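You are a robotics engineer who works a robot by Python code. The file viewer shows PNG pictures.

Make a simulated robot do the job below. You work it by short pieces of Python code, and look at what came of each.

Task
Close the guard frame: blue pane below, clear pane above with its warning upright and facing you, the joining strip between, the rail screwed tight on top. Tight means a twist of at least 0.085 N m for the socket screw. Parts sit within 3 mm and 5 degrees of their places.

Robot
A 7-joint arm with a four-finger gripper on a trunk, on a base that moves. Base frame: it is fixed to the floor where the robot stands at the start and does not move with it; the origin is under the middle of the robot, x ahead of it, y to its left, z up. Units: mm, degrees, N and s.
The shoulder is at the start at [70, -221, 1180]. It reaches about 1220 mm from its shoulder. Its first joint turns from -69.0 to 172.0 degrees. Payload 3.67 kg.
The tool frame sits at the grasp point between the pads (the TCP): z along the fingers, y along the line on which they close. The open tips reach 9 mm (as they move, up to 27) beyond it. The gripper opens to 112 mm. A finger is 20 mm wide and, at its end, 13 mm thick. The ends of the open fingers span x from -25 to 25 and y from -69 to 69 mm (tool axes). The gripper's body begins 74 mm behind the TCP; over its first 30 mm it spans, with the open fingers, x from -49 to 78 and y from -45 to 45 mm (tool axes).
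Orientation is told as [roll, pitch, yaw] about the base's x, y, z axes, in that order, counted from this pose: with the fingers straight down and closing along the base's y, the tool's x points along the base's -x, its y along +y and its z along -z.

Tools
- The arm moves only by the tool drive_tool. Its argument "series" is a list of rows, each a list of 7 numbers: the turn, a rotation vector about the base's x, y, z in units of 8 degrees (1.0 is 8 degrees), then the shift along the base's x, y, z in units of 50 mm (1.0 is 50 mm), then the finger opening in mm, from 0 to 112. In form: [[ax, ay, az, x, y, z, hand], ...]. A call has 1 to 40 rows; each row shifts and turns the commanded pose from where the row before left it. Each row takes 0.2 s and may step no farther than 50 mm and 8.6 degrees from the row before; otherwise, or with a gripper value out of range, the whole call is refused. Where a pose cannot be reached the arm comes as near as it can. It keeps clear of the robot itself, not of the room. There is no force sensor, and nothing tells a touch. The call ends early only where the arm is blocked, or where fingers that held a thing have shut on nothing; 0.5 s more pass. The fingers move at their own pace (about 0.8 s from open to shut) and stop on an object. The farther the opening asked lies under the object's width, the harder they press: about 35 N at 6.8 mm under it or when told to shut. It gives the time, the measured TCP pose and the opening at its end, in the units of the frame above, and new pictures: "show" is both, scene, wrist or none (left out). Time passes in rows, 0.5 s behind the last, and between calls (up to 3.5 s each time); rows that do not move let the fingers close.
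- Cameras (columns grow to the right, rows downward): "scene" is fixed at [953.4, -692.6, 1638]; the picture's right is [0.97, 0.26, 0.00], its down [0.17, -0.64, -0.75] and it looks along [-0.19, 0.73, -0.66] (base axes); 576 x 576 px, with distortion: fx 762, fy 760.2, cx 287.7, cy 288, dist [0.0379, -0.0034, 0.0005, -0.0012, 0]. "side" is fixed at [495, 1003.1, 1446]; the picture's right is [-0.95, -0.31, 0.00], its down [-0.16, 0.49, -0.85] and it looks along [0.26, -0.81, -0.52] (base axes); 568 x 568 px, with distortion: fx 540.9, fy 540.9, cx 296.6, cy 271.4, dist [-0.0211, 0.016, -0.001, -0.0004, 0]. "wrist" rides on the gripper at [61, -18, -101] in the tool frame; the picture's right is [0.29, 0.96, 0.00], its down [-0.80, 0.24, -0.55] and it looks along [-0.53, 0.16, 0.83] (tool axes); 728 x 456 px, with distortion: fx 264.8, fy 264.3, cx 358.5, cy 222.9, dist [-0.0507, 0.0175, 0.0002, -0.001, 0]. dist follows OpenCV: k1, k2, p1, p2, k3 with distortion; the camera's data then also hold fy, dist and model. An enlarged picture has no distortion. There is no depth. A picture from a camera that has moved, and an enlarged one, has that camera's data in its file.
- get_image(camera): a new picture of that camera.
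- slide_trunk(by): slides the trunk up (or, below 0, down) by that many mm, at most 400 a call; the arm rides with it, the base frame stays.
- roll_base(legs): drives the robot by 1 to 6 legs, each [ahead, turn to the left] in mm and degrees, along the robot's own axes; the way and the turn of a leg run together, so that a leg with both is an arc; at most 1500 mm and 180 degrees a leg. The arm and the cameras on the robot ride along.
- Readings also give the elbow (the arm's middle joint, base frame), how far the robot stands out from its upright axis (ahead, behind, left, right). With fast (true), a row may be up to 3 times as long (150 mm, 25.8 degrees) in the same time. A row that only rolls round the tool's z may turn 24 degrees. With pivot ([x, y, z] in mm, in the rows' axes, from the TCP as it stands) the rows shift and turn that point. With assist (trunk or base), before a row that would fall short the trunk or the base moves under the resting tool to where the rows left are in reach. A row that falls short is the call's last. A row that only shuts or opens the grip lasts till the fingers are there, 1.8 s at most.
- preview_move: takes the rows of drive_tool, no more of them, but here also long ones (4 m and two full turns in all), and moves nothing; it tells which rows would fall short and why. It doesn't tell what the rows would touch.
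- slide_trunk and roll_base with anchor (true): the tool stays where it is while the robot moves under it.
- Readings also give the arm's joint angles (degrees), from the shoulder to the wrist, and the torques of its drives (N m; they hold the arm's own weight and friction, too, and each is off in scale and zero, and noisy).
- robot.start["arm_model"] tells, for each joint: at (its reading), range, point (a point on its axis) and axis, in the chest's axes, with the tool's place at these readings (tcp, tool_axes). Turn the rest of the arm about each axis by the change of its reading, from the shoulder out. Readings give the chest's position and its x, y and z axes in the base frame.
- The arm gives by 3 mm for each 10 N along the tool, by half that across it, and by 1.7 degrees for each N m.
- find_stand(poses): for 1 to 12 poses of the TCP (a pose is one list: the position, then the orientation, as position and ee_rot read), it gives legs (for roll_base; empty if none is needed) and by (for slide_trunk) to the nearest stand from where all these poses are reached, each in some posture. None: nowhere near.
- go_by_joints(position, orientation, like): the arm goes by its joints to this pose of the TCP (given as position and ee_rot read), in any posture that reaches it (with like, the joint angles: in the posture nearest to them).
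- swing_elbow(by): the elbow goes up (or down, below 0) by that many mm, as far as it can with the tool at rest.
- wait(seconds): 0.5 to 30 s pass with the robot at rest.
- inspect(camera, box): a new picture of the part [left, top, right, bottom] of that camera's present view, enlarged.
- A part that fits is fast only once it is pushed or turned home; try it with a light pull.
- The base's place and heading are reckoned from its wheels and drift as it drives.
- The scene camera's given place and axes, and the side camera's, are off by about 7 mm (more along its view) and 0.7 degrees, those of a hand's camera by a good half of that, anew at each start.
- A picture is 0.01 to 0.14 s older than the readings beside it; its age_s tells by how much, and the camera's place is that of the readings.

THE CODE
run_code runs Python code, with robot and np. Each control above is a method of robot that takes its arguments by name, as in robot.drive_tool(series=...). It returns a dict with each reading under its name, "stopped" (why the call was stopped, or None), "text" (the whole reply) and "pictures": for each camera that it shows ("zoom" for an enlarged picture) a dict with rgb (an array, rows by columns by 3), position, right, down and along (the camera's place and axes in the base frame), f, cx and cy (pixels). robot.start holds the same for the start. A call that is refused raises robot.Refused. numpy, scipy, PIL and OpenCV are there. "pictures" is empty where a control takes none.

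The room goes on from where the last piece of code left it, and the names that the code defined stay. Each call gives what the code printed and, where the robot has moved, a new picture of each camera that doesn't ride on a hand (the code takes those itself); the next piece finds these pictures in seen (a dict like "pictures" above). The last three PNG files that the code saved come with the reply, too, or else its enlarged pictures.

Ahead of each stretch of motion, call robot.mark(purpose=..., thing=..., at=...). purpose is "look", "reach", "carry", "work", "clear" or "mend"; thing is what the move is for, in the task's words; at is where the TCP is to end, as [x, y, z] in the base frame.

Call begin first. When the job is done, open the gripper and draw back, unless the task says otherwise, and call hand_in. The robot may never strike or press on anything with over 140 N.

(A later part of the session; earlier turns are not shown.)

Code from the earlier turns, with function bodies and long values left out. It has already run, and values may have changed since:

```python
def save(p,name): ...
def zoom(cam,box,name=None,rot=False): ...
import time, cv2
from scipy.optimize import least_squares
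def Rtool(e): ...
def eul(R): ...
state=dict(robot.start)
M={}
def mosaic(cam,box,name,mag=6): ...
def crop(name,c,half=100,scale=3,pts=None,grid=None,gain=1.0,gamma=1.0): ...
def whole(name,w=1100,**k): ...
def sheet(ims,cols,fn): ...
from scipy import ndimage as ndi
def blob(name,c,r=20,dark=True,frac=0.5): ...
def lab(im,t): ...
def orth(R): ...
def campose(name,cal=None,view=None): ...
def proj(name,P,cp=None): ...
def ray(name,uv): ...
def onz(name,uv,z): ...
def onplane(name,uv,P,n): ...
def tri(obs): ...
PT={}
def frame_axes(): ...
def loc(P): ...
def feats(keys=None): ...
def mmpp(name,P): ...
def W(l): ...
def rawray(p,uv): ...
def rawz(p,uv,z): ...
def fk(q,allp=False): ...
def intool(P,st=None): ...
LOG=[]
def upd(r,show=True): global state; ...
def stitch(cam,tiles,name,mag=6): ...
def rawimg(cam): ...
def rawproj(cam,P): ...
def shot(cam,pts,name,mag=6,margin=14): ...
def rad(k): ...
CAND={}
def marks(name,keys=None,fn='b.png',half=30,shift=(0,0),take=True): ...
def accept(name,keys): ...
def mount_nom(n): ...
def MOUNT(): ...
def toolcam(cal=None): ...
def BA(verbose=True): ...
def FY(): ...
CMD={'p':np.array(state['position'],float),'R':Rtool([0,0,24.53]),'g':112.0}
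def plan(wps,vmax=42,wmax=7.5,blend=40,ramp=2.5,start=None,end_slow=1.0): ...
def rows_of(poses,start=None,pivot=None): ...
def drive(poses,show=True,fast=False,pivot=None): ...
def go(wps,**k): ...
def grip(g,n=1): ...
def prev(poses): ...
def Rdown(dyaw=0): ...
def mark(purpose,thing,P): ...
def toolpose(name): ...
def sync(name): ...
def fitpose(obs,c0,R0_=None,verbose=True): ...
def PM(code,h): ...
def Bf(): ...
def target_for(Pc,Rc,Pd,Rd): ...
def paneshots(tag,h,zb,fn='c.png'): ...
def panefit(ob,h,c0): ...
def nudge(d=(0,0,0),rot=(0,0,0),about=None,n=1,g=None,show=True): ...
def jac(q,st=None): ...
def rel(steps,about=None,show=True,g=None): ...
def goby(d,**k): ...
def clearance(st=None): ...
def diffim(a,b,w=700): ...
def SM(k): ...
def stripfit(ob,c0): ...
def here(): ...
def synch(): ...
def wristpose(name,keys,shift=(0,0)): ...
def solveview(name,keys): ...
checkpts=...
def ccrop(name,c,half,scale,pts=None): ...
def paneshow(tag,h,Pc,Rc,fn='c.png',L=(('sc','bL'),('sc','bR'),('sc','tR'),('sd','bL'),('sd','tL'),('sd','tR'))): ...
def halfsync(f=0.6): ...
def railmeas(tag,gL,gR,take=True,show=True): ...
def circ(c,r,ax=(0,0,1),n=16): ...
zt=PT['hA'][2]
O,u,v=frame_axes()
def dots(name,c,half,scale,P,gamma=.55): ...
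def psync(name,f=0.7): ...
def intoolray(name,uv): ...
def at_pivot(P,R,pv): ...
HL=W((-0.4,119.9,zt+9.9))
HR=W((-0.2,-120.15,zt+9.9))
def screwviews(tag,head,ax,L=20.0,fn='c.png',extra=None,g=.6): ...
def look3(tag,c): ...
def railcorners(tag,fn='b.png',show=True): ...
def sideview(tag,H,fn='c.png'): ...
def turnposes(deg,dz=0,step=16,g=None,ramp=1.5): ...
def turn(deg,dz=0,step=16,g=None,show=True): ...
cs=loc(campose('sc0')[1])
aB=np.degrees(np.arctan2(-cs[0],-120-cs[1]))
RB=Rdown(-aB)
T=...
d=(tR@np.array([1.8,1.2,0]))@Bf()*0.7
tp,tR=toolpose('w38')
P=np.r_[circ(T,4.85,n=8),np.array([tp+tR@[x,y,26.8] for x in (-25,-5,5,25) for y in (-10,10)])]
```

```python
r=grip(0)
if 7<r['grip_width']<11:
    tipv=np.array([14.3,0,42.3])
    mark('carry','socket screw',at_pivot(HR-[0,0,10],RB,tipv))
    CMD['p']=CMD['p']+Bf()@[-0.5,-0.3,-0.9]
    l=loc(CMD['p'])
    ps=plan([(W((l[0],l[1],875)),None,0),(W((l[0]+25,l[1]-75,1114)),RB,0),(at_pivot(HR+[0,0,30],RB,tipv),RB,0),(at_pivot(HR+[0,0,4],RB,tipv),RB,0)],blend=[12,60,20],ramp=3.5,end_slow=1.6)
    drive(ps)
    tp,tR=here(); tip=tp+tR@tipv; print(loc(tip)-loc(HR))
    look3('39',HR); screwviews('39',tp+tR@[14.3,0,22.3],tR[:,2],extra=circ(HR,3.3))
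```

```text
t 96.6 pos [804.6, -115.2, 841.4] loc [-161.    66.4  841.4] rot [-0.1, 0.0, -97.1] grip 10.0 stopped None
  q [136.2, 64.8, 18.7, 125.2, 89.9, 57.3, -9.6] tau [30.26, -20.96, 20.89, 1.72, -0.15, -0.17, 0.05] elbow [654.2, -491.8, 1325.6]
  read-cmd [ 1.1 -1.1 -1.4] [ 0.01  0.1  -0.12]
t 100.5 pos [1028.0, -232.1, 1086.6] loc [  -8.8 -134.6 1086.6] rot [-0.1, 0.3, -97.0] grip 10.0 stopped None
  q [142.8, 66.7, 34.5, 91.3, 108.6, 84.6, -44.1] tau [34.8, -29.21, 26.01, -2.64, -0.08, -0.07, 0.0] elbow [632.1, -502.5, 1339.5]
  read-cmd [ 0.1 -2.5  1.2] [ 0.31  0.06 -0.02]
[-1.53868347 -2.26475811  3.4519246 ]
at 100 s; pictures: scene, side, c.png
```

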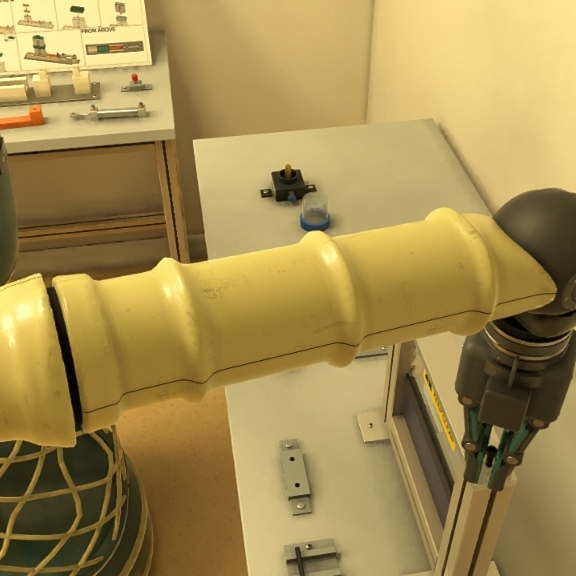

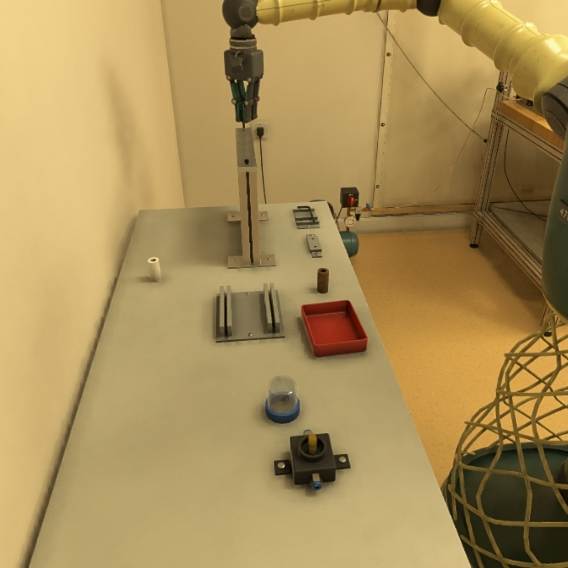

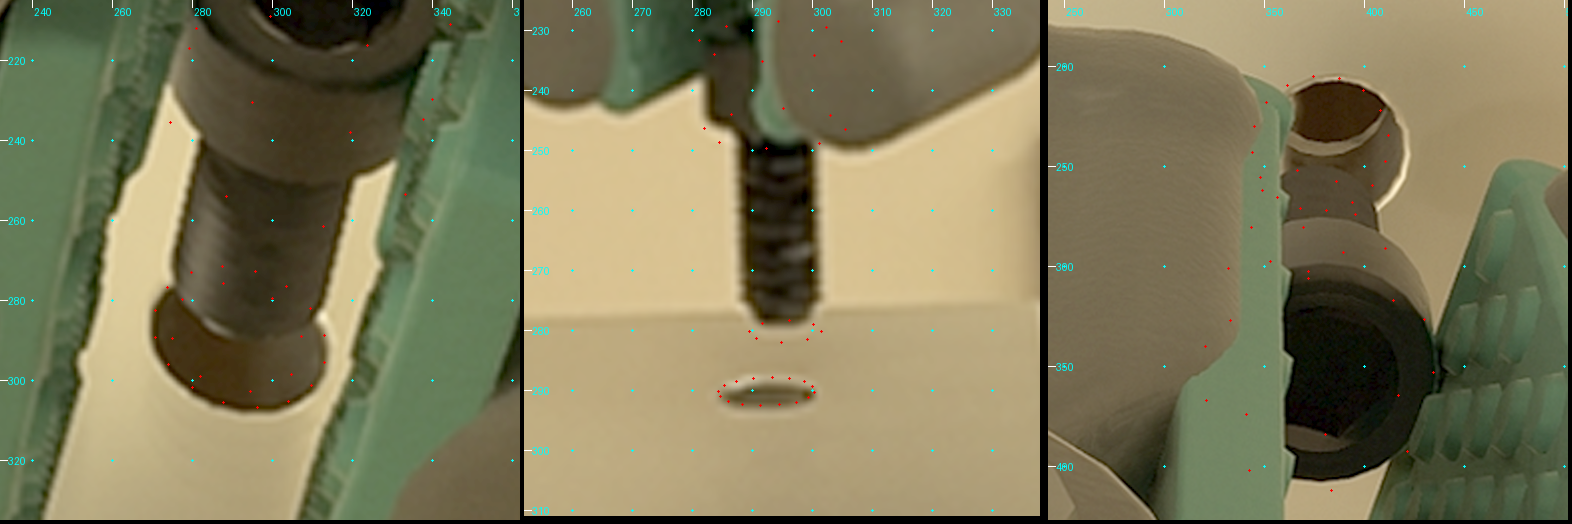

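```python
Pe,e=tri({'sc39':(293.5,275),'sd39':(295,274.5)}); print('end of full dia',(loc(Pe)-loc(HR)).round(2),e)
d=loc(HR)+[0.1,0.05,0]-loc(Pe)
rel([(d[0]*.3,d[1]*.3,(d[2]+2.4)*.4),(d[0]*.25,d[1]*.25,(d[2]+2.4)*.4),(d[0]*.05,d[1]*.05,(d[2]+2.4)*.2)])
look3('40',HR); screwviews('40',HR+[0,0,1.2+20],np.array([0,0,-1.]),L=18.8,extra=circ(HR,3.3))
```

```text
end of full dia [-1.38 -1.51  6.08] [0.04, 0.04]
t 101.4 pos [1027.7, -228.3, 1082.2] loc [  -7.4 -131.  1082.2] rot [-0.1, 0.3, -97.0] grip 10.0 stopped None
  q [142.3, 66.4, 34.5, 91.2, 108.6, 84.1, -44.0] tau [34.94, -28.74, 26.18, -2.83, -0.1, -0.24, 0.02] elbow [633.2, -502.9, 1339.7]
  read-cmd [-0.6  0.1  0.5] [ 0.31  0.06 -0.02]
at 101 s; pictures: scene, side, c.png
```

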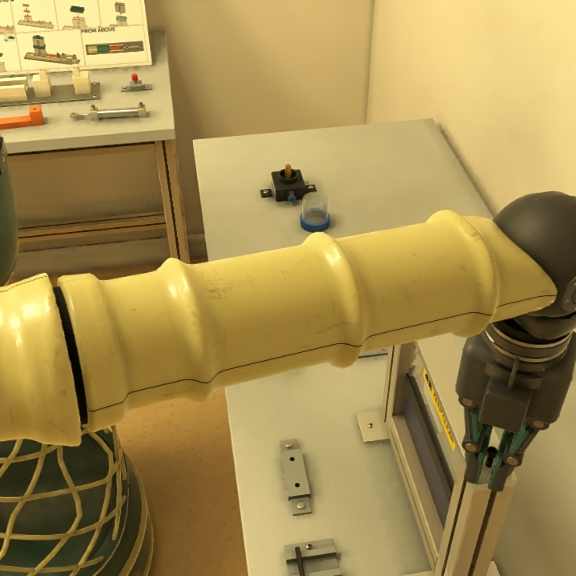

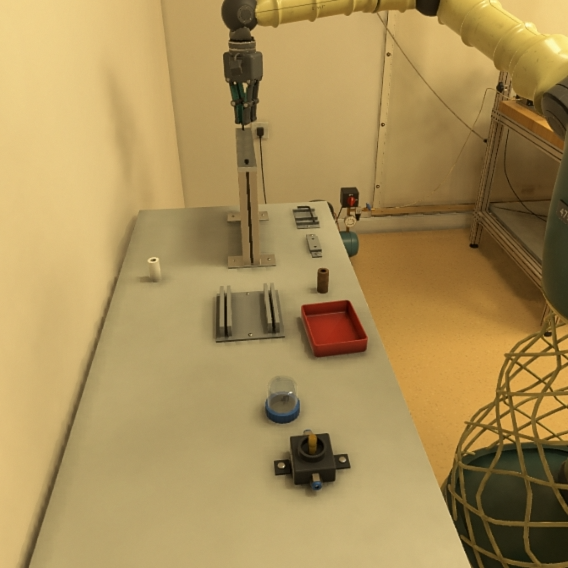

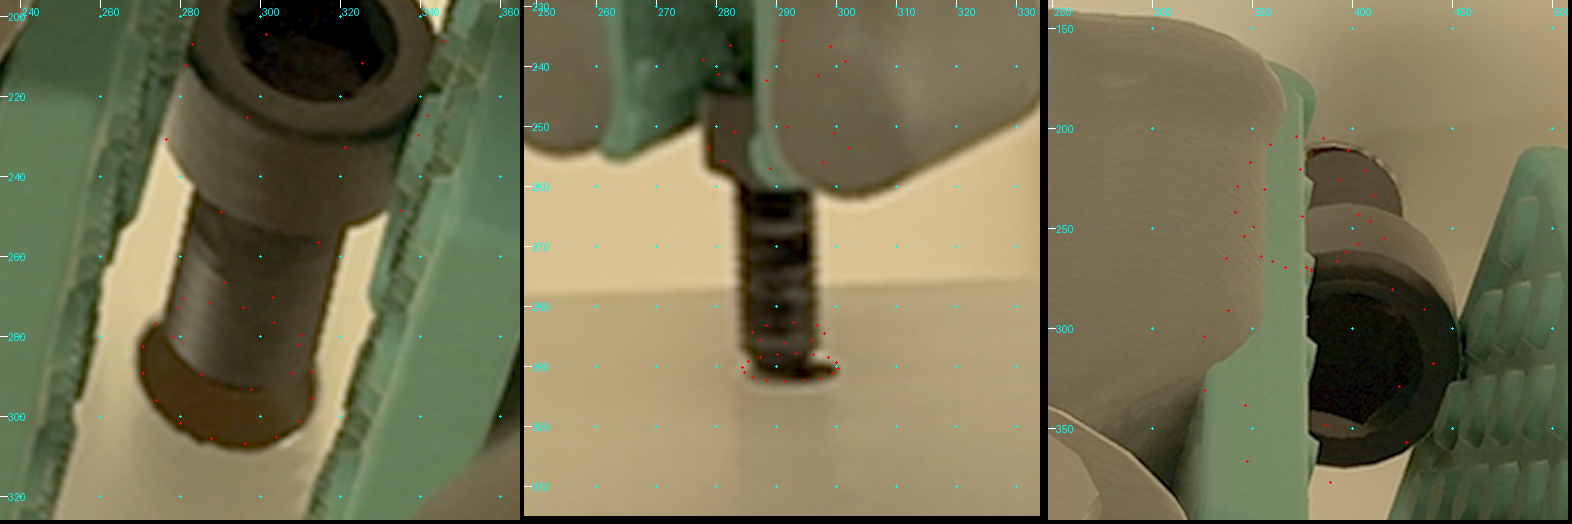

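```python
Pe,e=tri({'sc40':(294.5,278.8),'sd40':(290.7,286.8)}); print('end of full dia',(loc(Pe)-loc(HR)).round(2),e)
d=loc(HR)+[0.1,0.05,0]-loc(Pe); tot=-d[2]-1.25+9.9+1.7
w=np.array([0.15,0.6,1.5,2.3,2.5,2.3,1.6,1.0]); w*=tot/w.sum(); f=[.5,.3,0,0,0,0,0,0]
rel([(d[0]*a,d[1]*a,-b) for a,b in zip(f,w)])
look3('41',HR); screwviews('41',W((0,-120,zt+9.9+10)),np.array([0,0,-1.]),L=10,extra=circ(HR,3.3)); railcorners('41')
```

```text
end of full dia [0.53 0.73 1.64] [0.12, 0.12]
t 103.1 pos [1028.7, -229.0, 1071.7] loc [  -6.8 -132.  1071.7] rot [-0.1, 0.3, -97.2] grip 10.0 stopped None
  q [141.7, 66.6, 34.2, 91.5, 108.3, 83.2, -43.9] tau [31.73, -27.19, 22.95, -0.85, 0.44, 0.3, -0.05] elbow [632.9, -504.2, 1338.5]
  read-cmd [0.5 0.  1.9] [ 0.31  0.06 -0.22]
at 103 s; pictures: scene, side, c.png, b.png
```

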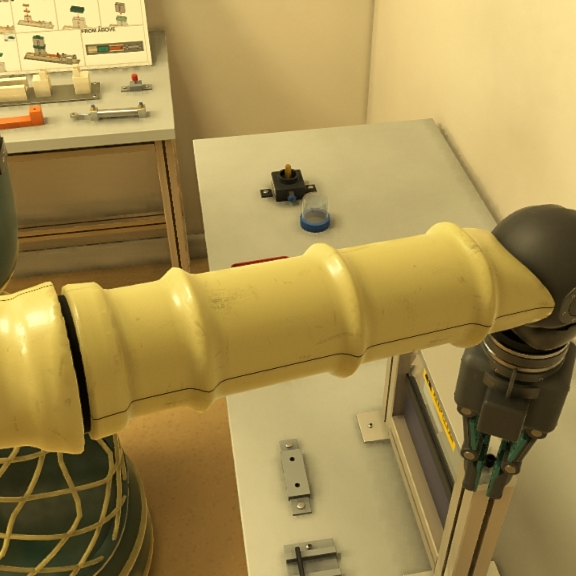

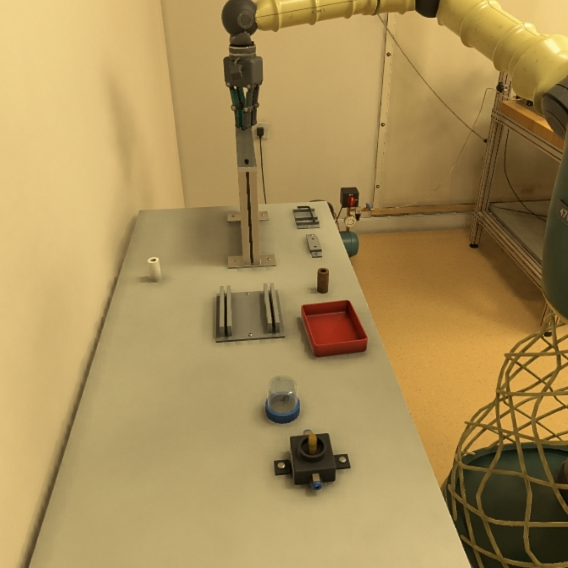

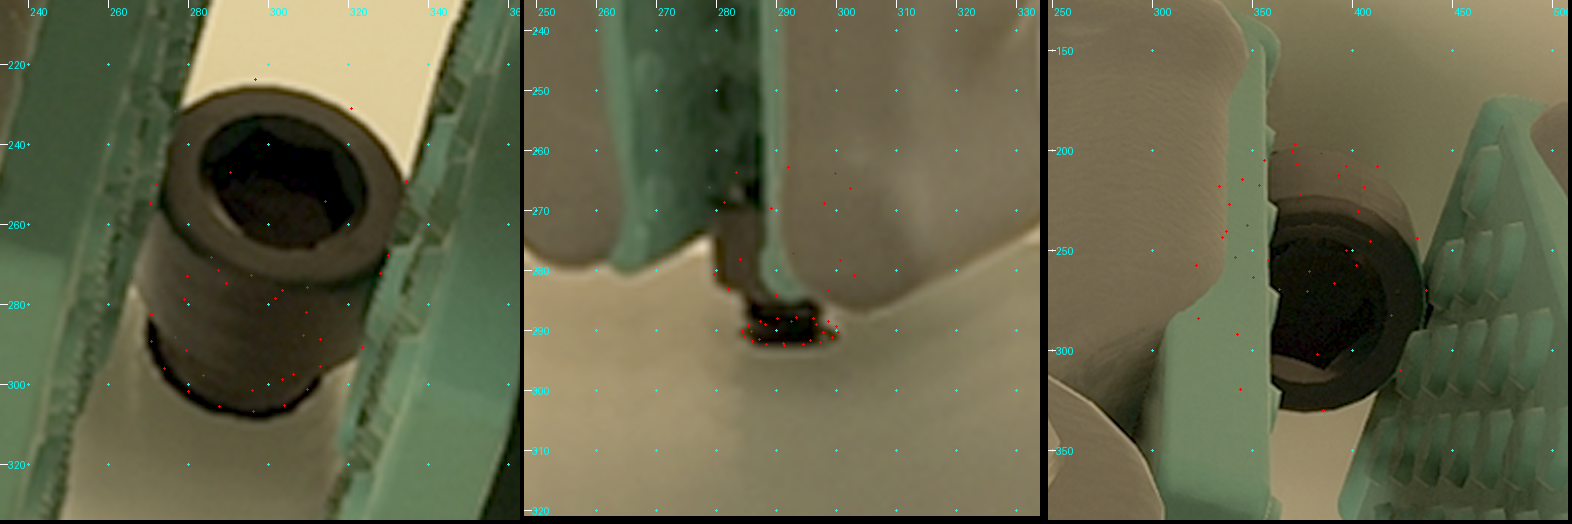

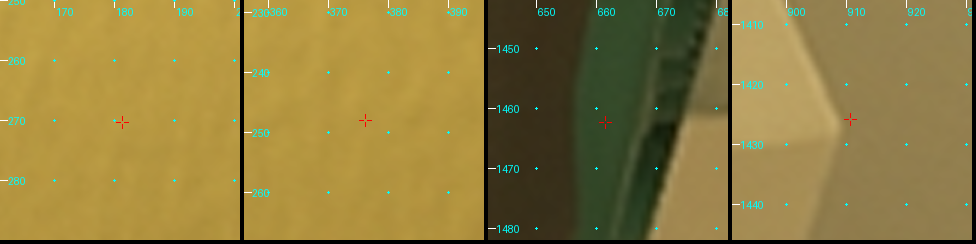

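```python
PV=np.array([14.3,0,25.0]); mark('work','socket screw',CMD['p'])
def allow():
    return state.get("joints allow a turn about the tool's z of")
print(allow())
turn(208,-0.3,step=14); print(allow())
ims=sideview('42',HR)
rel([(0,0,1.5),(0,0,1.5)])
ims+=sideview('43',HR); sheet(ims,4,'c.png')
shot('scene',[HR],'sc43'); dots('sc43',proj('sc43',HR+[0,0,5]),65,4,np.r_[circ(W((0,-120,zt+9.9+9.3)),4.85),circ(HR,3.3)]).save('b.png')
```

```text
[250.0, -130.0]
t 106.9 pos [1040.3, -202.3, 1071.4] loc [  15.  -112.8 1071.4] rot [0.2, 0.0, 54.4] grip 10.0 stopped None
  q [148.8, 52.0, 13.5, 90.0, 124.3, 69.8, 158.9] tau [34.8, -26.96, 17.56, -6.18, -0.74, 0.01, -0.09] elbow [638.6, -429.4, 1441.8]
  read-cmd [2.2 0.8 1.9] [ 0.12  0.16 -0.62]
[40.0, -340.0]
t 107.5 pos [1040.3, -202.4, 1071.4] loc [  15.  -112.9 1071.4] rot [0.2, -0.1, 54.4] grip 10.0 stopped None
  q [149.0, 52.1, 13.4, 90.1, 124.3, 69.7, 158.9] tau [40.69, -28.22, 20.96, -8.42, -0.87, 0.35, -0.03] elbow [640.9, -430.8, 1442.4]
  read-cmd [ 2.2  0.7 -1.1] [ 0.2   0.11 -0.62]
at 108 s; pictures: scene, side, c.png, b.png
```

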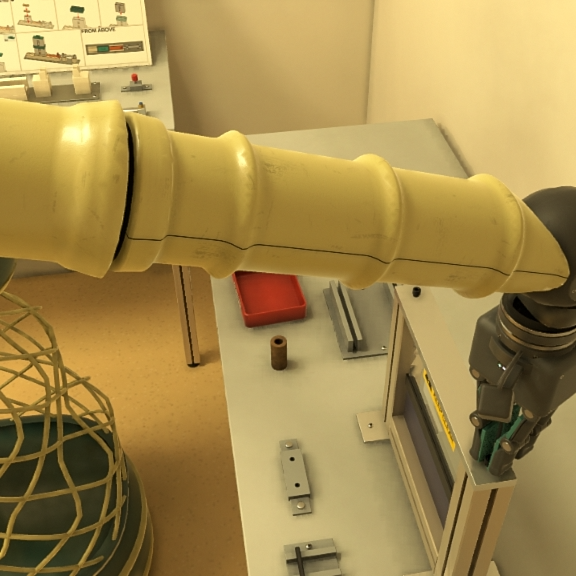

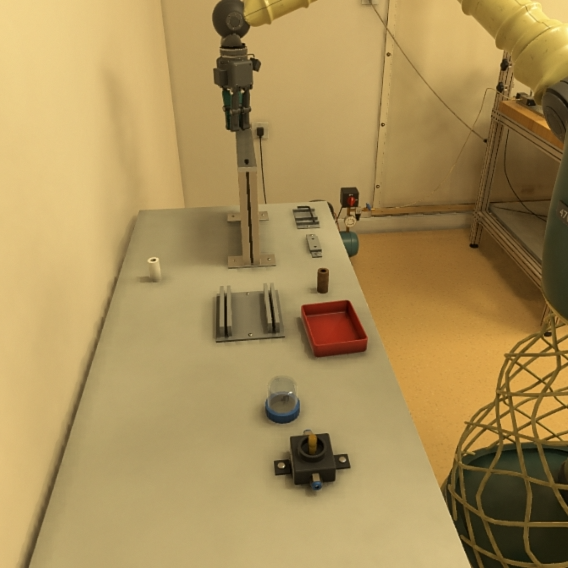

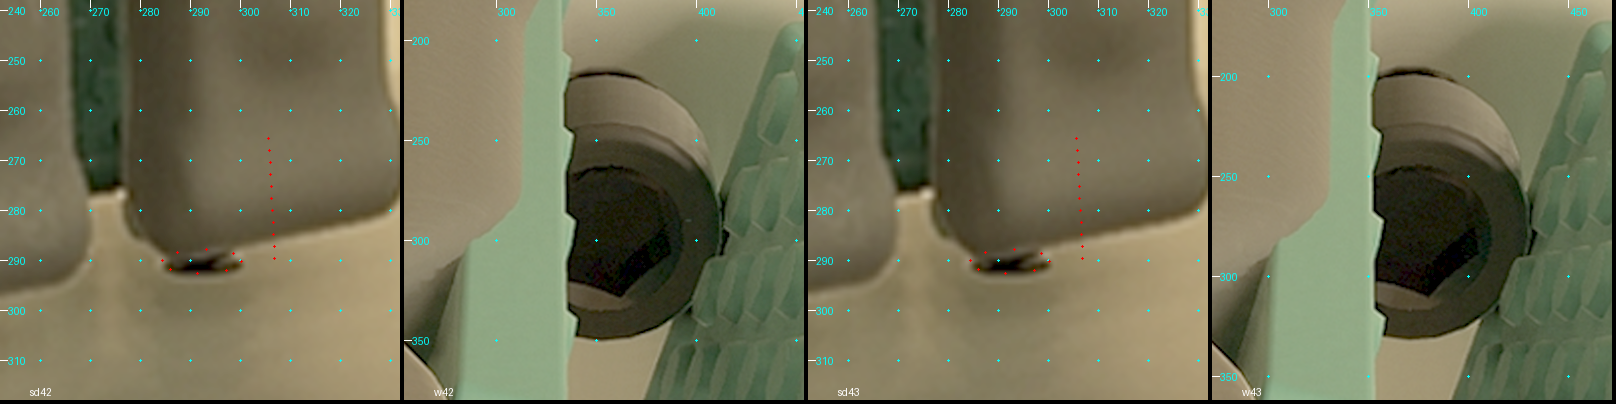

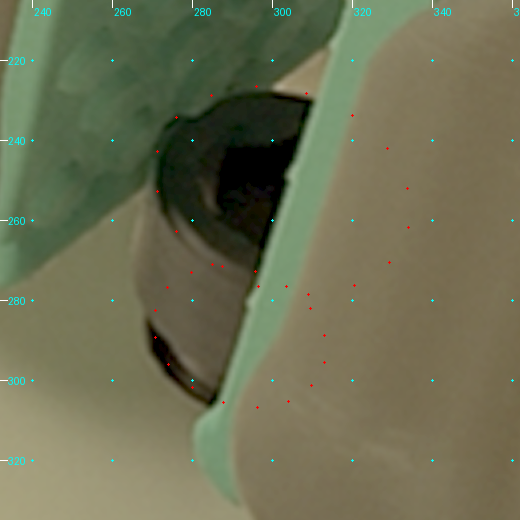

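```python
def headintool(tag,ztop=22.5,show=True):
    n='w'+tag; tp,tR=here(); shot('wrist',[tp+tR@[15,0,25]],n); m=M[n]; cp=toolcam()
    c=proj(n,np.array([15,0,ztop+3]),cp); im=cv2.GaussianBlur(m['rgb'],(0,0),1.2).astype(np.float32)
    yy,xx=np.mgrid[:im.shape[0],:im.shape[1]]; near=(xx-c[0])**2+(yy-c[1])**2<130**2
    ng=im[...,1]<im[...,0]*1.12+4; g=im.mean(2); bg=np.percentile(g[near&ng],85)
    mk=ndi.binary_opening(ndi.binary_fill_holes(near&ng&(g<bg*0.6)),iterations=3); lb,k=ndi.label(mk)
    mk=lb==(1+np.argmax(ndi.sum(mk,lb,range(1,k+1)))); ys,xs=np.nonzero(mk)
    dirs=np.array([[np.cos(a),np.sin(a)] for a in np.radians([0,30,60,90,120,150,180])]); sup=(np.c_[xs,ys]@dirs.T).max(0)
    def mod(x): return proj(n,np.r_[circ([x[0],x[1],ztop+0.5],4.95,n=48),circ([x[0],x[1],ztop],4.45,n=48)],cp)
    s=least_squares(lambda x:(mod(x)@dirs.T).max(0)-sup,[15,0],loss='soft_l1')
    print('head in tool',s.x.round(2),'res',np.abs(s.fun).max().round(1))
    return s.x,np.abs(s.fun).max(),lab(crop(n,c,130,1.3,mod(s.x)[:48:6],gamma=.55),n)
def headheight(tag,vv,hz):
    c=W((0,vv,zt+9.9+hz)); shot('scene',[c],'sc'+tag); shot('side',[c],'sd'+tag); P=np.r_[circ(c,4.85,n=12),circ(c-[0,0,6],4.85,n=12)]
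    return [lab(dots('sc'+tag,proj('sc'+tag,c-[0,0,3]),56,3,P),'sc'+tag),lab(dots('sd'+tag,proj('sd'+tag,c-[0,0,3]),28,6,P),'sd'+tag)]
rel([(0,0,-1.2)],g=19,show=False)
turn(-322,0,step=24)
x,e,im=headintool('44'); sheet([im]+headheight('44',-120,9.3),3,'c.png')
```

```text
t 112.0 pos [1046.0, -211.2, 1072.0] loc [  16.4 -123.3 1072. ] rot [0.2, 0.4, 16.9] grip 19.1 stopped None
  q [131.8, 66.9, 46.6, 88.9, 105.6, 86.8, -156.9] tau [37.24, -24.67, 26.25, -2.19, 0.08, -0.12, 0.01] elbow [654.9, -492.1, 1314.3]
  read-cmd [ 2.4 -0.6  0.7] [ 0.07  0.44 -0.12]
head in tool [14.31  0.41] res 0.5
at 112 s; pictures: scene, side, c.png
```

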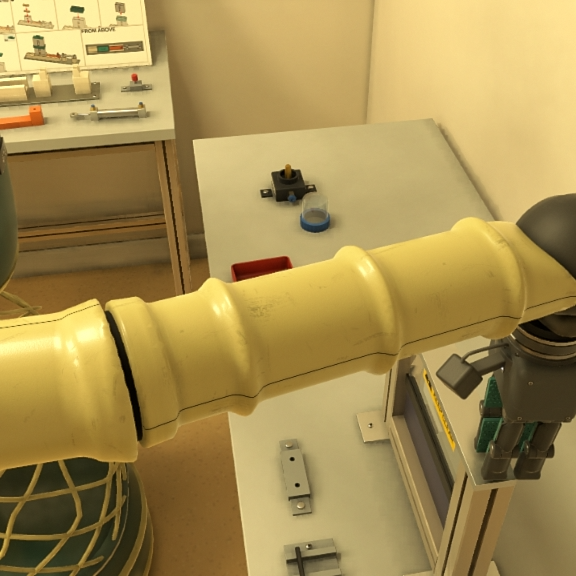

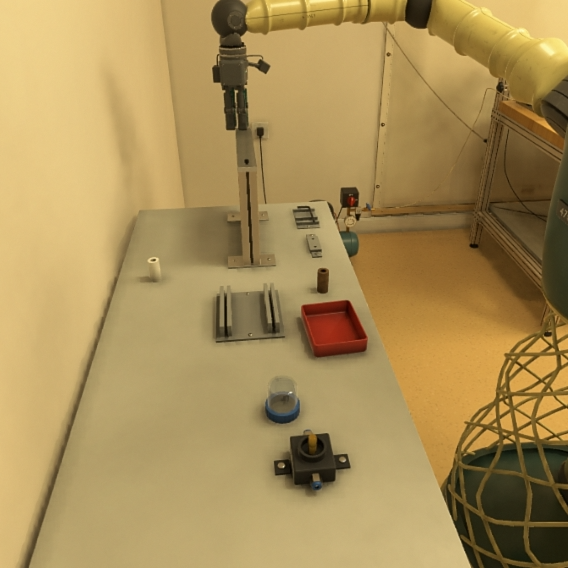

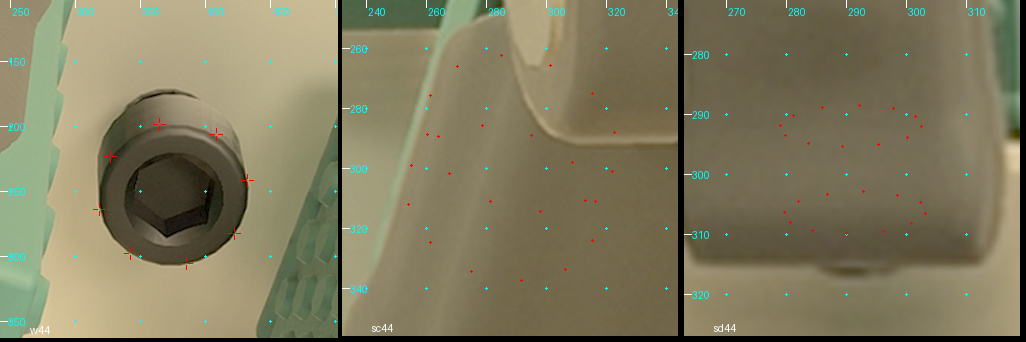

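```python
def stroke(deg=322):
    r=grip(0)
    if not 7.5<r['grip_width']<11.5: raise RuntimeError('bad grip')
    return turn(deg,-deg/360,step=18)
def rewind(tag,deg=322):
    drive([(CMD['p'],CMD['R'],19)],show=False)
    if state['grip_width']<15: raise RuntimeError('not open')
    turn(-deg,0,step=24)
    return headintool(tag)
ims=[]
for i in range(3):
    r=stroke()
    if r['stopped'] or abs(r['joint torques'][6])>0.35: print('check'); break
    ims.append(sideview('s%d'%i,HR)[1].resize((338,338)))
    x,e,im=rewind('45%d'%i); ims.append(im)
    if e>3 or np.linalg.norm(x-PV[:2])>2.5: print('off'); break
sheet(ims+headheight('45',-120,6.6)[1:],4,'c.png')
```

```text
t 113.4 pos [1044.3, -211.0, 1072.5] loc [  15.  -122.4 1072.5] rot [0.2, 0.0, 16.9] grip 8.7 stopped None
  q [132.0, 67.1, 46.6, 89.3, 105.3, 86.5, -156.6] tau [40.05, -25.73, 28.88, -3.11, -0.22, -0.39, 0.04] elbow [657.7, -492.7, 1317.5]
  read-cmd [ 0.7 -0.4  1.2] [ 0.19  0.06 -0.12]
t 117.8 pos [1039.2, -204.4, 1070.6] loc [  13.2 -114.3 1070.6] rot [0.0, -0.1, 54.6] grip 8.7 stopped None
  q [145.9, 57.5, 21.9, 90.4, 117.3, 74.8, 162.2] tau [39.97, -29.58, 26.04, -6.46, -0.64, -0.18, -0.06] elbow [645.8, -459.7, 1405.6]
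  read-cmd [ 1.1 -1.3  0.2] [ 0.08 -0.06 -0.42]
t 122.3 pos [1045.5, -211.1, 1072.5] loc [  16.  -123.  1072.5] rot [0.2, 0.4, 16.9] grip 19.0 stopped None
  q [129.7, 67.8, 49.9, 89.0, 104.3, 87.9, -156.4] tau [37.24, -23.17, 26.34, -1.48, -0.09, -0.08, -0.01] elbow [656.0, -494.0, 1301.6]
  read-cmd [ 1.9 -0.5  2.1] [ 0.07  0.44 -0.12]
head in tool [15.01 -0.7 ] res 1.6
t 122.8 pos [1045.5, -210.4, 1070.6] loc [  16.3 -122.4 1070.6] rot [0.2, 0.4, 16.9] grip 10.1 stopped None
  q [129.6, 67.7, 49.9, 89.0, 104.3, 87.9, -156.4] tau [37.03, -23.53, 27.1, -1.75, 0.21, -0.06, 0.01] elbow [656.0, -494.0, 1301.6]
  read-cmd [1.9 0.2 0.2] [ 0.07  0.44 -0.12]
t 127.2 pos [1039.8, -204.2, 1072.0] loc [  13.8 -114.3 1072. ] rot [-0.1, 0.0, 54.4] grip 8.9 stopped None
  q [142.4, 61.3, 29.6, 90.4, 112.6, 79.0, 164.4] tau [39.0, -28.55, 26.37, -5.22, -0.64, 0.04, -0.09] elbow [649.0, -472.2, 1368.1]
  read-cmd [ 1.7 -1.1  2.5] [-0.06 -0.08 -0.62]
t 131.4 pos [1045.2, -210.2, 1072.7] loc [  16.1 -122.1 1072.7] rot [-0.2, 0.1, 16.8] grip 18.7 stopped None
  q [130.6, 67.3, 48.7, 89.1, 104.5, 87.5, -156.4] tau [37.46, -23.23, 27.04, -1.87, -0.1, -0.14, 0.01] elbow [656.3, -493.9, 1307.9]
  read-cmd [1.6 0.4 3.2] [-0.22  0.04 -0.22]
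head in tool [16.09 -0.81] res 2.5
t 132.0 pos [1045.7, -210.0, 1072.6] loc [  16.6 -122.1 1072.6] rot [-0.2, 0.1, 16.8] grip 0.0 stopped None
  q [130.5, 67.2, 48.7, 88.9, 104.6, 87.5, -156.5] tau [37.41, -22.99, 26.52, -1.63, -0.14, -0.04, 0.01] elbow [656.3, -493.9, 1307.9]
  read-cmd [2.1 0.6 3.1] [-0.22  0.04 -0.22]
Traceback (most recent call last):
  File "code73", line 12, in <module>
    r=stroke()
  File "code73", line 3, in stroke
    if not 7.5<r['grip_width']<11.5: raise RuntimeError('bad grip')
                                     ^^^^^^^^^^^^^^^^^^^^^^^^^^^^^^
RuntimeError: bad grip
at 132 s; pictures: scene, side, 627_zoom.png, 629_zoom.png, 634_zoom.png
```

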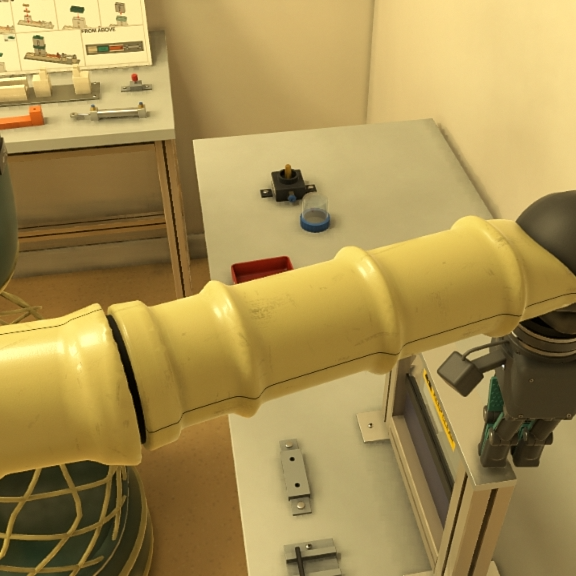

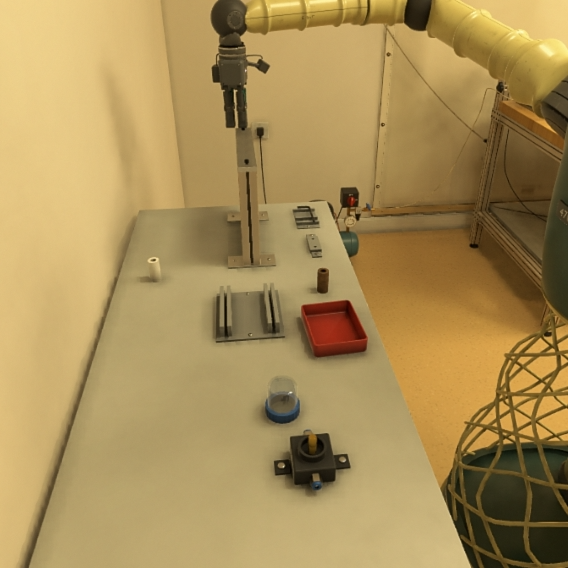

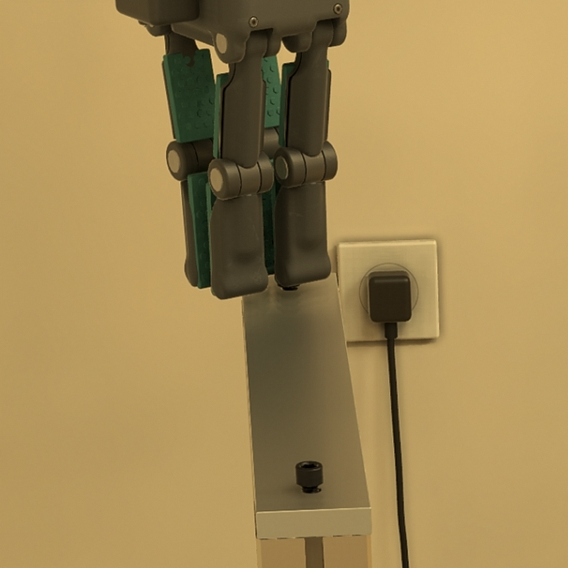

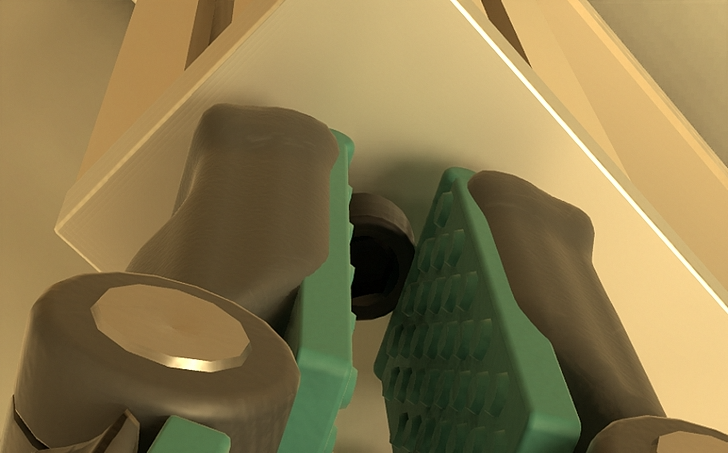

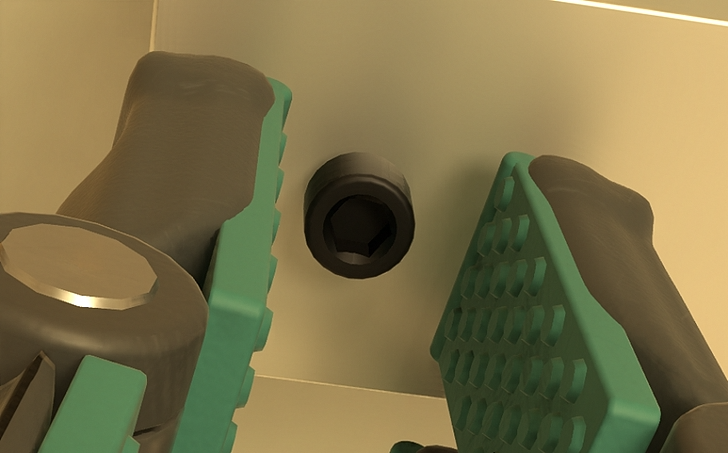

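```python
ims=headheight('46',-120,7.5)+sideview('46b',HR)
sheet(ims,4,'c.png')
tp,tR=here(); print(loc(tp))
for s in LOG[-16:]:
    P,Rt=fk(s['joint angles']); A=np.array(s['chest axes']).T; Pw=np.array(s['chest position'])+A@P
    print(s['time'],'fk',loc(Pw).round(1),'read',loc(np.array(s['position'])).round(1),'cmd',loc(s['cmd'][0]).round(1),s['grip_width'],s['chest position'])
```

```text
[  15.79146749 -122.08534865 1072.24552183]
100.5 fk [  -7.3 -133.5 1086.3] read [  -8.8 -134.6 1086.6] cmd [  -7.8 -132.2 1085.4] 10.0 [138.1, 28.0, 1179.8]
101.4 fk [  -4.9 -132.3 1082.7] read [  -7.4 -131.  1082.2] cmd [  -6.9 -131.3 1081.7] 10.0 [138.0, 27.9, 1179.8]
103.1 fk [  -5.4 -132.6 1071.8] read [  -6.8 -132.  1071.7] cmd [  -7.3 -131.9 1069.8] 10.0 [137.9, 27.9, 1179.9]
106.9 fk [  14.1 -112.8 1072.8] read [  15.  -112.8 1071.4] cmd [  12.8 -112.7 1069.5] 10.0 [136.2, 28.1, 1180.1]
107.5 fk [  14.9 -113.3 1072.1] read [  15.  -112.9 1071.4] cmd [  12.8 -112.7 1072.5] 10.0 [137.4, 28.0, 1179.4]
108.4 fk [  13.9 -113.9 1073.5] read [  13.4 -113.3 1072.7] cmd [  12.8 -112.7 1071.3] 19.1 [137.0, 27.7, 1179.5]
112.0 fk [  15.5 -122.  1070.6] read [  16.4 -123.3 1072. ] cmd [  14.5 -121.8 1071.3] 19.1 [136.9, 27.6, 1179.2]
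113.4 fk [  15.1 -121.3 1071.2] read [  15.  -122.4 1072.5] cmd [  14.5 -121.8 1071.3] 8.7 [136.8, 27.4, 1179.2]
117.8 fk [  13.5 -112.8 1070.4] read [  13.2 -114.3 1070.6] cmd [  12.8 -112.7 1070.4] 8.7 [137.1, 27.3, 1180.7]
118.5 fk [  13.4 -113.4 1072.1] read [  13.  -114.3 1072.9] cmd [  12.8 -112.7 1070.4] 19.0 [137.0, 27.4, 1180.7]
122.3 fk [  14.6 -123.3 1072.7] read [  16.  -123.  1072.5] cmd [  14.5 -121.8 1070.4] 19.0 [136.6, 26.7, 1180.5]
122.8 fk [  15.1 -122.8 1071.8] read [  16.3 -122.4 1070.6] cmd [  14.5 -121.8 1070.4] 10.1 [136.9, 26.5, 1180.5]
127.2 fk [  13.5 -112.6 1071.8] read [  13.8 -114.3 1072. ] cmd [  12.8 -112.7 1069.5] 8.9 [136.8, 27.4, 1180.4]
127.9 fk [  12.9 -113.1 1073.6] read [  13.5 -114.1 1074.7] cmd [  12.8 -112.7 1069.5] 18.7 [136.5, 27.6, 1180.5]
131.4 fk [  16.5 -121.2 1074.2] read [  16.1 -122.1 1072.7] cmd [  14.5 -121.8 1069.5] 18.7 [137.1, 27.4, 1180.5]
132.0 fk [  17.1 -121.9 1073.8] read [  16.6 -122.1 1072.6] cmd [  14.5 -121.8 1069.5] 0.0 [137.1, 27.1, 1180.5]
at 132 s; pictures: c.png
```

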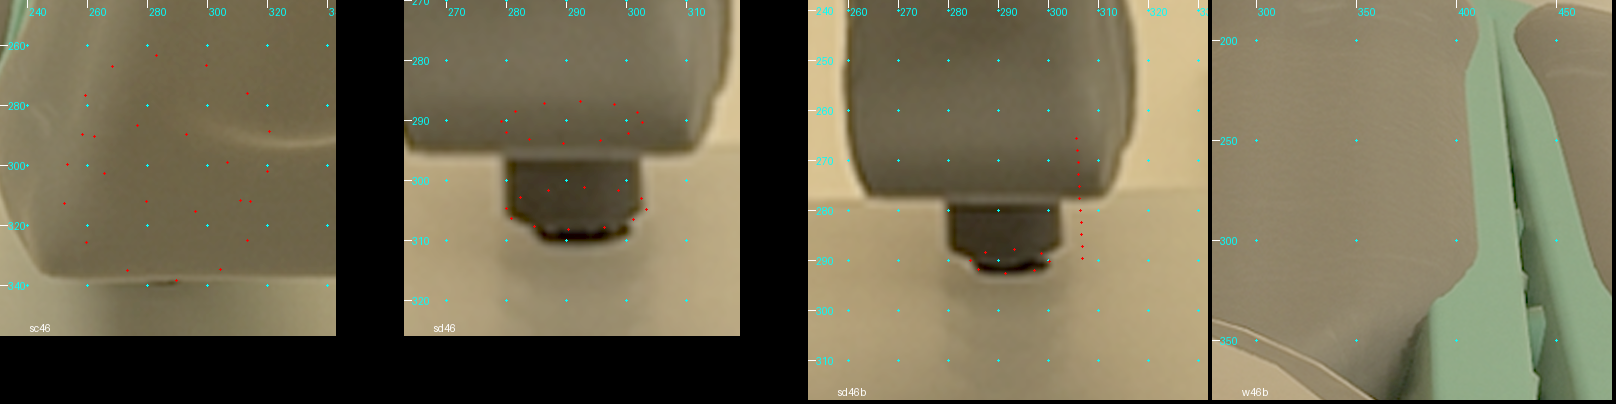

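```python
def tipheight(tag,vv,xy):
    """height of the finger tips above the rail, from the near fingers' lower outline in the side camera"""
    n='sd'+tag; base=W((0,vv,zt+9.9)); shot('side',[base],n); _,tR=here(); g=M[n]['rgb'].astype(np.float32).mean(2)
    sgn=1 if tR[:,1]@v>0 else -1; yc=sgn*(state['grip_width']/2+7.6); out=[]; pts=[]
    for xx in (22,-9,-15,-21):
        c=base+tR@[xx-xy[0],yc-xy[1],0]; q=proj(n,c+[0,0,3]); col=g[int(q[1])-22:int(q[1])+16,int(q[0])-1:int(q[0])+2].mean(1)
        gr=np.diff(col); k=int(np.argmax(gr[1:-1]))+1; w=np.clip(gr[k-1:k+2],0,None); y=int(q[1])-22+(w@np.arange(k-1,k+2))/w.sum()+0.5
        out.append(onplane(n,(q[0],y),c,v)[2]-base[2]+0.3); pts.append((q[0],y))
    print('tip height',np.round(out,1))
    return float(np.median(out)),lab(crop(n,proj(n,base+[0,0,5]+u*14),(84,50),2,pts,gamma=.6),n)
mark('mend','socket screw',CMD['p']-[0,0,5])
drive([(CMD['p'],CMD['R'],19)],show=False)
if state['grip_width']>15: rel([(-0.3,0,-2.6),(-0.2,0,-2.5)])
x,e,im=headintool('47'); h,im2=tipheight('47',-120,x); sheet([im,im2],2,'c.png')
```

```text
t 133.4 pos [1045.7, -212.5, 1068.3] loc [  15.6 -124.4 1068.3] rot [-0.1, 0.2, 16.8] grip 18.9 stopped None
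  q [130.3, 67.5, 48.6, 89.0, 104.5, 87.2, -156.6] tau [37.66, -23.53, 26.47, -1.53, -0.17, -0.19, 0.0] elbow [655.8, -495.9, 1303.9]
  read-cmd [ 2.5 -1.6  3.9] [-0.15  0.16 -0.22]
head in tool [14.06  1.16] res 2.0
tip height [1.5 1.3 1.2 1.2]
at 133 s; pictures: scene, side, c.png
```

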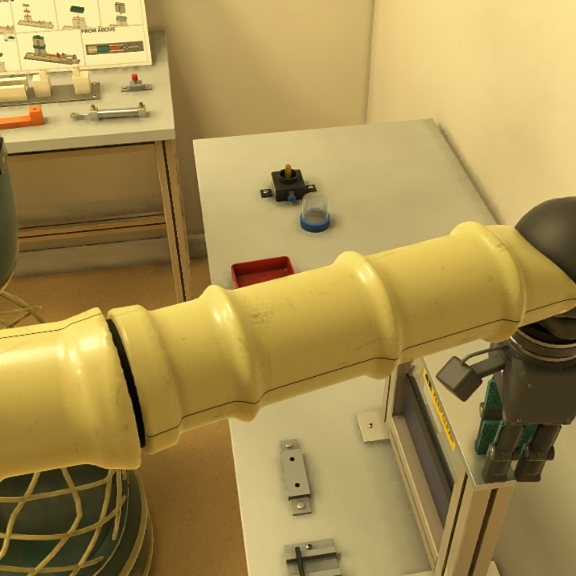

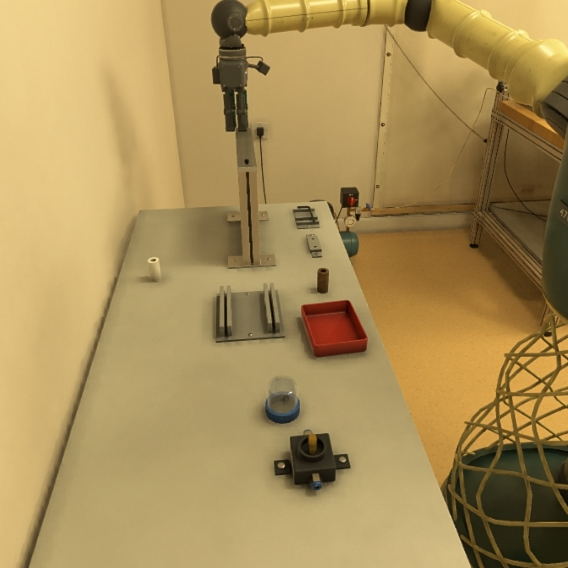

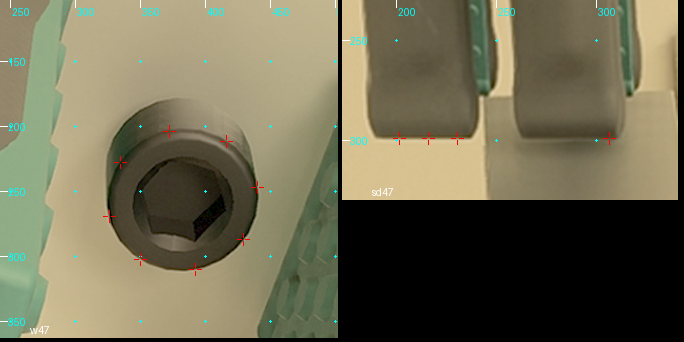

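```python
mark('work','socket screw',CMD['p'])
rel([(0,0.5,0.8)],show=False)
r=stroke(); ims=sideview('48',HR)
x,e,im=rewind('49'); h,im2=tipheight('49',-120,x); sheet(ims+[im,im2],4,'c.png')
```

```text
t 134.2 pos [1044.9, -210.3, 1068.3] loc [  15.8 -122.  1068.3] rot [-0.1, 0.2, 16.8] grip 10.0 stopped None
  q [130.3, 67.4, 48.6, 89.1, 104.5, 87.2, -156.5] tau [37.52, -24.02, 27.38, -2.67, -0.33, -0.29, -0.06] elbow [655.8, -495.9, 1303.9]
  read-cmd [1.9 0.1 3.1] [-0.15  0.16 -0.22]
t 138.7 pos [1039.9, -203.3, 1067.0] loc [  14.3 -113.6 1067. ] rot [0.0, 0.0, 54.7] grip 10.0 stopped None
  q [141.9, 61.7, 30.2, 90.6, 112.2, 79.0, 164.5] tau [38.72, -28.45, 27.13, -3.5, 0.45, 0.26, 0.03] elbow [647.6, -472.2, 1369.0]
  read-cmd [ 2.4 -0.4  2.7] [ 0.    0.   -0.32]
t 143.0 pos [1043.3, -209.4, 1069.1] loc [  14.7 -120.5 1069.1] rot [-0.2, 0.2, 16.9] grip 18.9 stopped None
  q [130.2, 67.4, 48.7, 89.3, 104.4, 87.3, -156.3] tau [36.67, -23.25, 26.64, -2.21, 0.01, -0.09, 0.02] elbow [656.2, -492.6, 1308.8]
  read-cmd [0.3 1.  4.8] [-0.25  0.13 -0.12]
head in tool [13.72 -1.04] res 0.3
tip height [1.5 1.2 1.2 1.1]
at 143 s; pictures: scene, side, c.png
```

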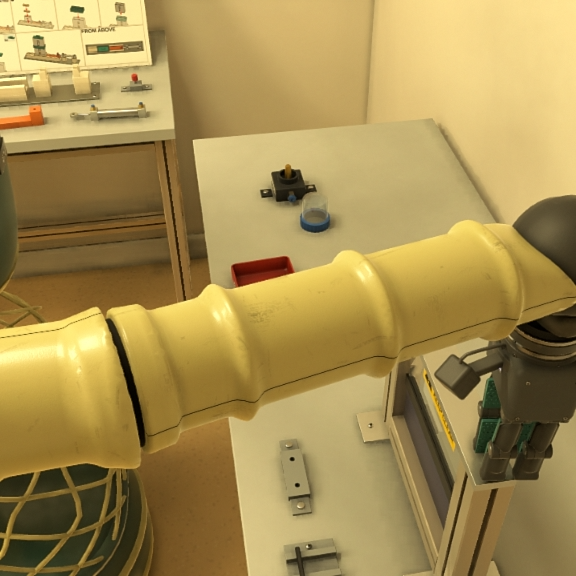

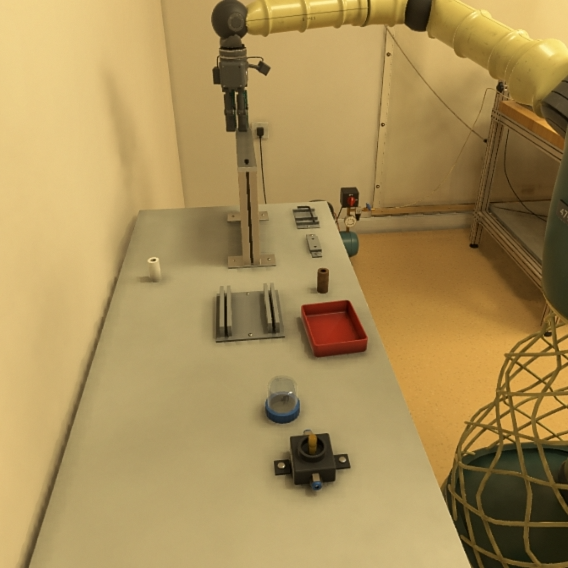

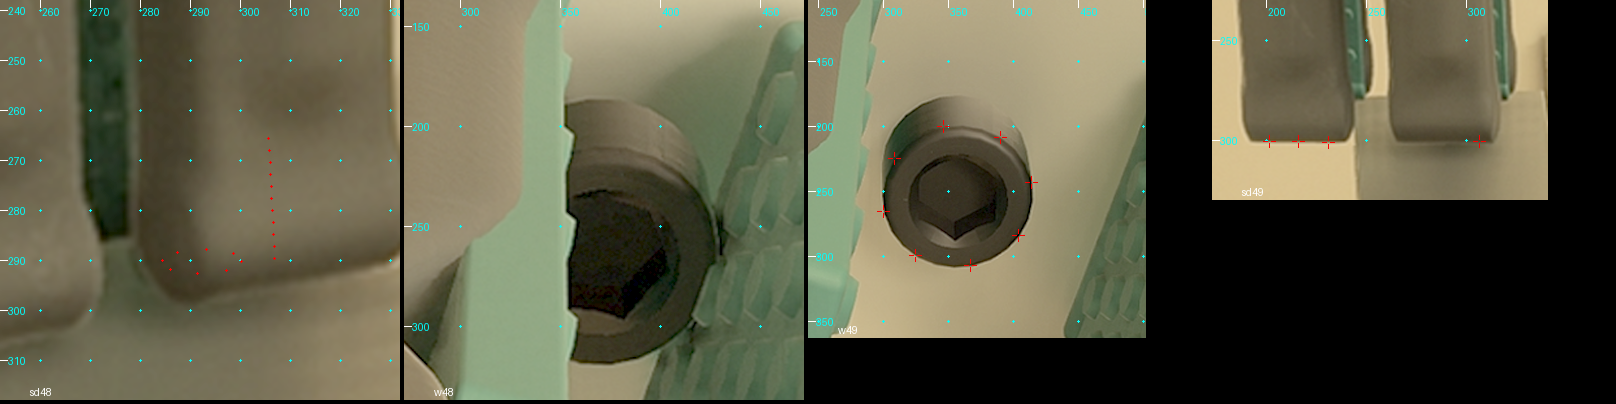

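```python
free=np.array([s['joint torques'][4:] for s in LOG if s['grip_width']>15 and not 39<s['grip_width']<41]); T0=free.mean(0); print(T0,free.std(0),len(free))
def twist(st=None):
    st=state if st is None else st
    P,Rt,pts,axs=fk(st['joint angles'],True); c=P+Rt@PV
    A=np.array([[np.cross(axs[j],c-pts[j])@Rt[:,0],np.cross(axs[j],c-pts[j])@Rt[:,1],axs[j]@Rt[:,2]] for j in (4,5,6)])
    return np.linalg.solve(A*[1e-3,1e-3,1],np.array(st['joint torques'][4:])-T0)   # Fx, Fy, twist (clockwise +)
for s in LOG:
    if 83<s['time'] and 7<s['grip_width']<11: print(s['time'],twist(s).round(3),end=' | ')
print()
def hexview(tag):
    tp,tR=here(); shot('wrist',[tp+tR@[15,0,25]],'w'+tag)
    return lab(crop('w'+tag,proj('w'+tag,np.array([14.5,0,23]),toolcam()),75,2.2,gamma=.45,gain=1.3),'w'+tag)
r=grip(0); ims=[hexview('50')]
if 7.5<r['grip_width']<11.5:
    for i,(a,stp) in enumerate([(185,18),(45,8),(45,8)]):
        turn(a,-0.3 if i==0 else 0,step=stp); print('   Fx,Fy,twist',twist().round(3)); ims.append(hexview('51%d'%i))
        if twist()[2]>0.16: break
sheet(ims,4,'c.png')
```

```text
[-0.05233333 -0.12466667 -0.01933333] [0.07588075 0.05129869 0.02885981] 30
83.3 [-0.555 -1.223  0.017] | 85.8 [-3.161  0.14  -0.013] | 89.6 [-0.385  2.075 -0.1  ] | 90.0 [ 1.257  0.702 -0.041] | 96.6 [0.073 0.673 0.06 ] | 100.5 [-0.243 -0.068  0.02 ] | 101.4 [0.19  0.477 0.033] | 103.1 [ 0.164 -2.654  0.007] | 106.9 [ 1.542 -2.477 -0.035] | 107.5 [ 3.064 -2.59   0.026] | 113.4 [-1.264 -0.211  0.062] | 117.8 [ 0.528 -2.378 -0.007] | 122.8 [0.665 0.867 0.017] | 127.2 [ 1.282 -2.105 -0.041] | 134.2 [-1.061 -0.759 -0.03 ] | 138.7 [0.959 2.38  0.015] | 
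t 143.6 pos [1044.5, -210.6, 1066.9] loc [  15.3 -122.1 1066.9] rot [0.0, 0.2, 17.0] grip 9.7 stopped None
  q [130.2, 67.6, 48.7, 89.3, 104.3, 87.2, -156.5] tau [36.95, -23.36, 26.55, -1.17, 0.39, -0.09, -0.03] elbow [657.9, -495.6, 1304.9]
  read-cmd [ 1.5 -0.2  2.6] [-0.06  0.19 -0.02]
t 146.3 pos [1017.9, -217.7, 1066.7] loc [ -11.8 -117.2 1066.7] rot [-0.1, 0.3, -168.6] grip 8.7 stopped None
  q [138.7, 68.8, 39.6, 94.1, 105.4, 85.0, 30.4] tau [34.44, -26.4, 26.06, -1.11, 0.57, 0.64, 0.01] elbow [635.3, -511.7, 1320.8]
  read-cmd [ 2.6 -0.1  2.7] [ 0.16 -0.27 -0.62]
   Fx,Fy,twist [-3.953 -0.607  0.038]
t 148.0 pos [1019.6, -207.5, 1067.8] loc [  -5.9 -108.7 1067.8] rot [0.0, 0.1, 146.6] grip 8.7 stopped None
  q [139.2, 66.9, 37.9, 93.8, 106.8, 83.8, 75.8] tau [36.01, -26.95, 27.58, -1.74, 0.49, 0.33, -0.01] elbow [637.6, -500.7, 1330.0]
  read-cmd [ 2.3 -0.7  3.8] [-0.05 -0.08 -0.42]
   Fx,Fy,twist [-2.594  1.246 -0.008]
t 149.8 pos [1029.0, -202.6, 1067.0] loc [   4.7 -108.3 1067. ] rot [0.0, 0.0, 101.6] grip 8.7 stopped None
  q [140.4, 64.3, 34.4, 92.4, 109.3, 81.5, 119.5] tau [36.21, -26.68, 25.13, -0.7, 1.17, 0.58, 0.08] elbow [643.1, -486.1, 1350.8]
  read-cmd [ 2.7 -2.   3. ] [ 0.    0.   -0.42]
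   Fx,Fy,twist [-2.903  4.927  0.029]
at 150 s; pictures: scene, side, c.png
```

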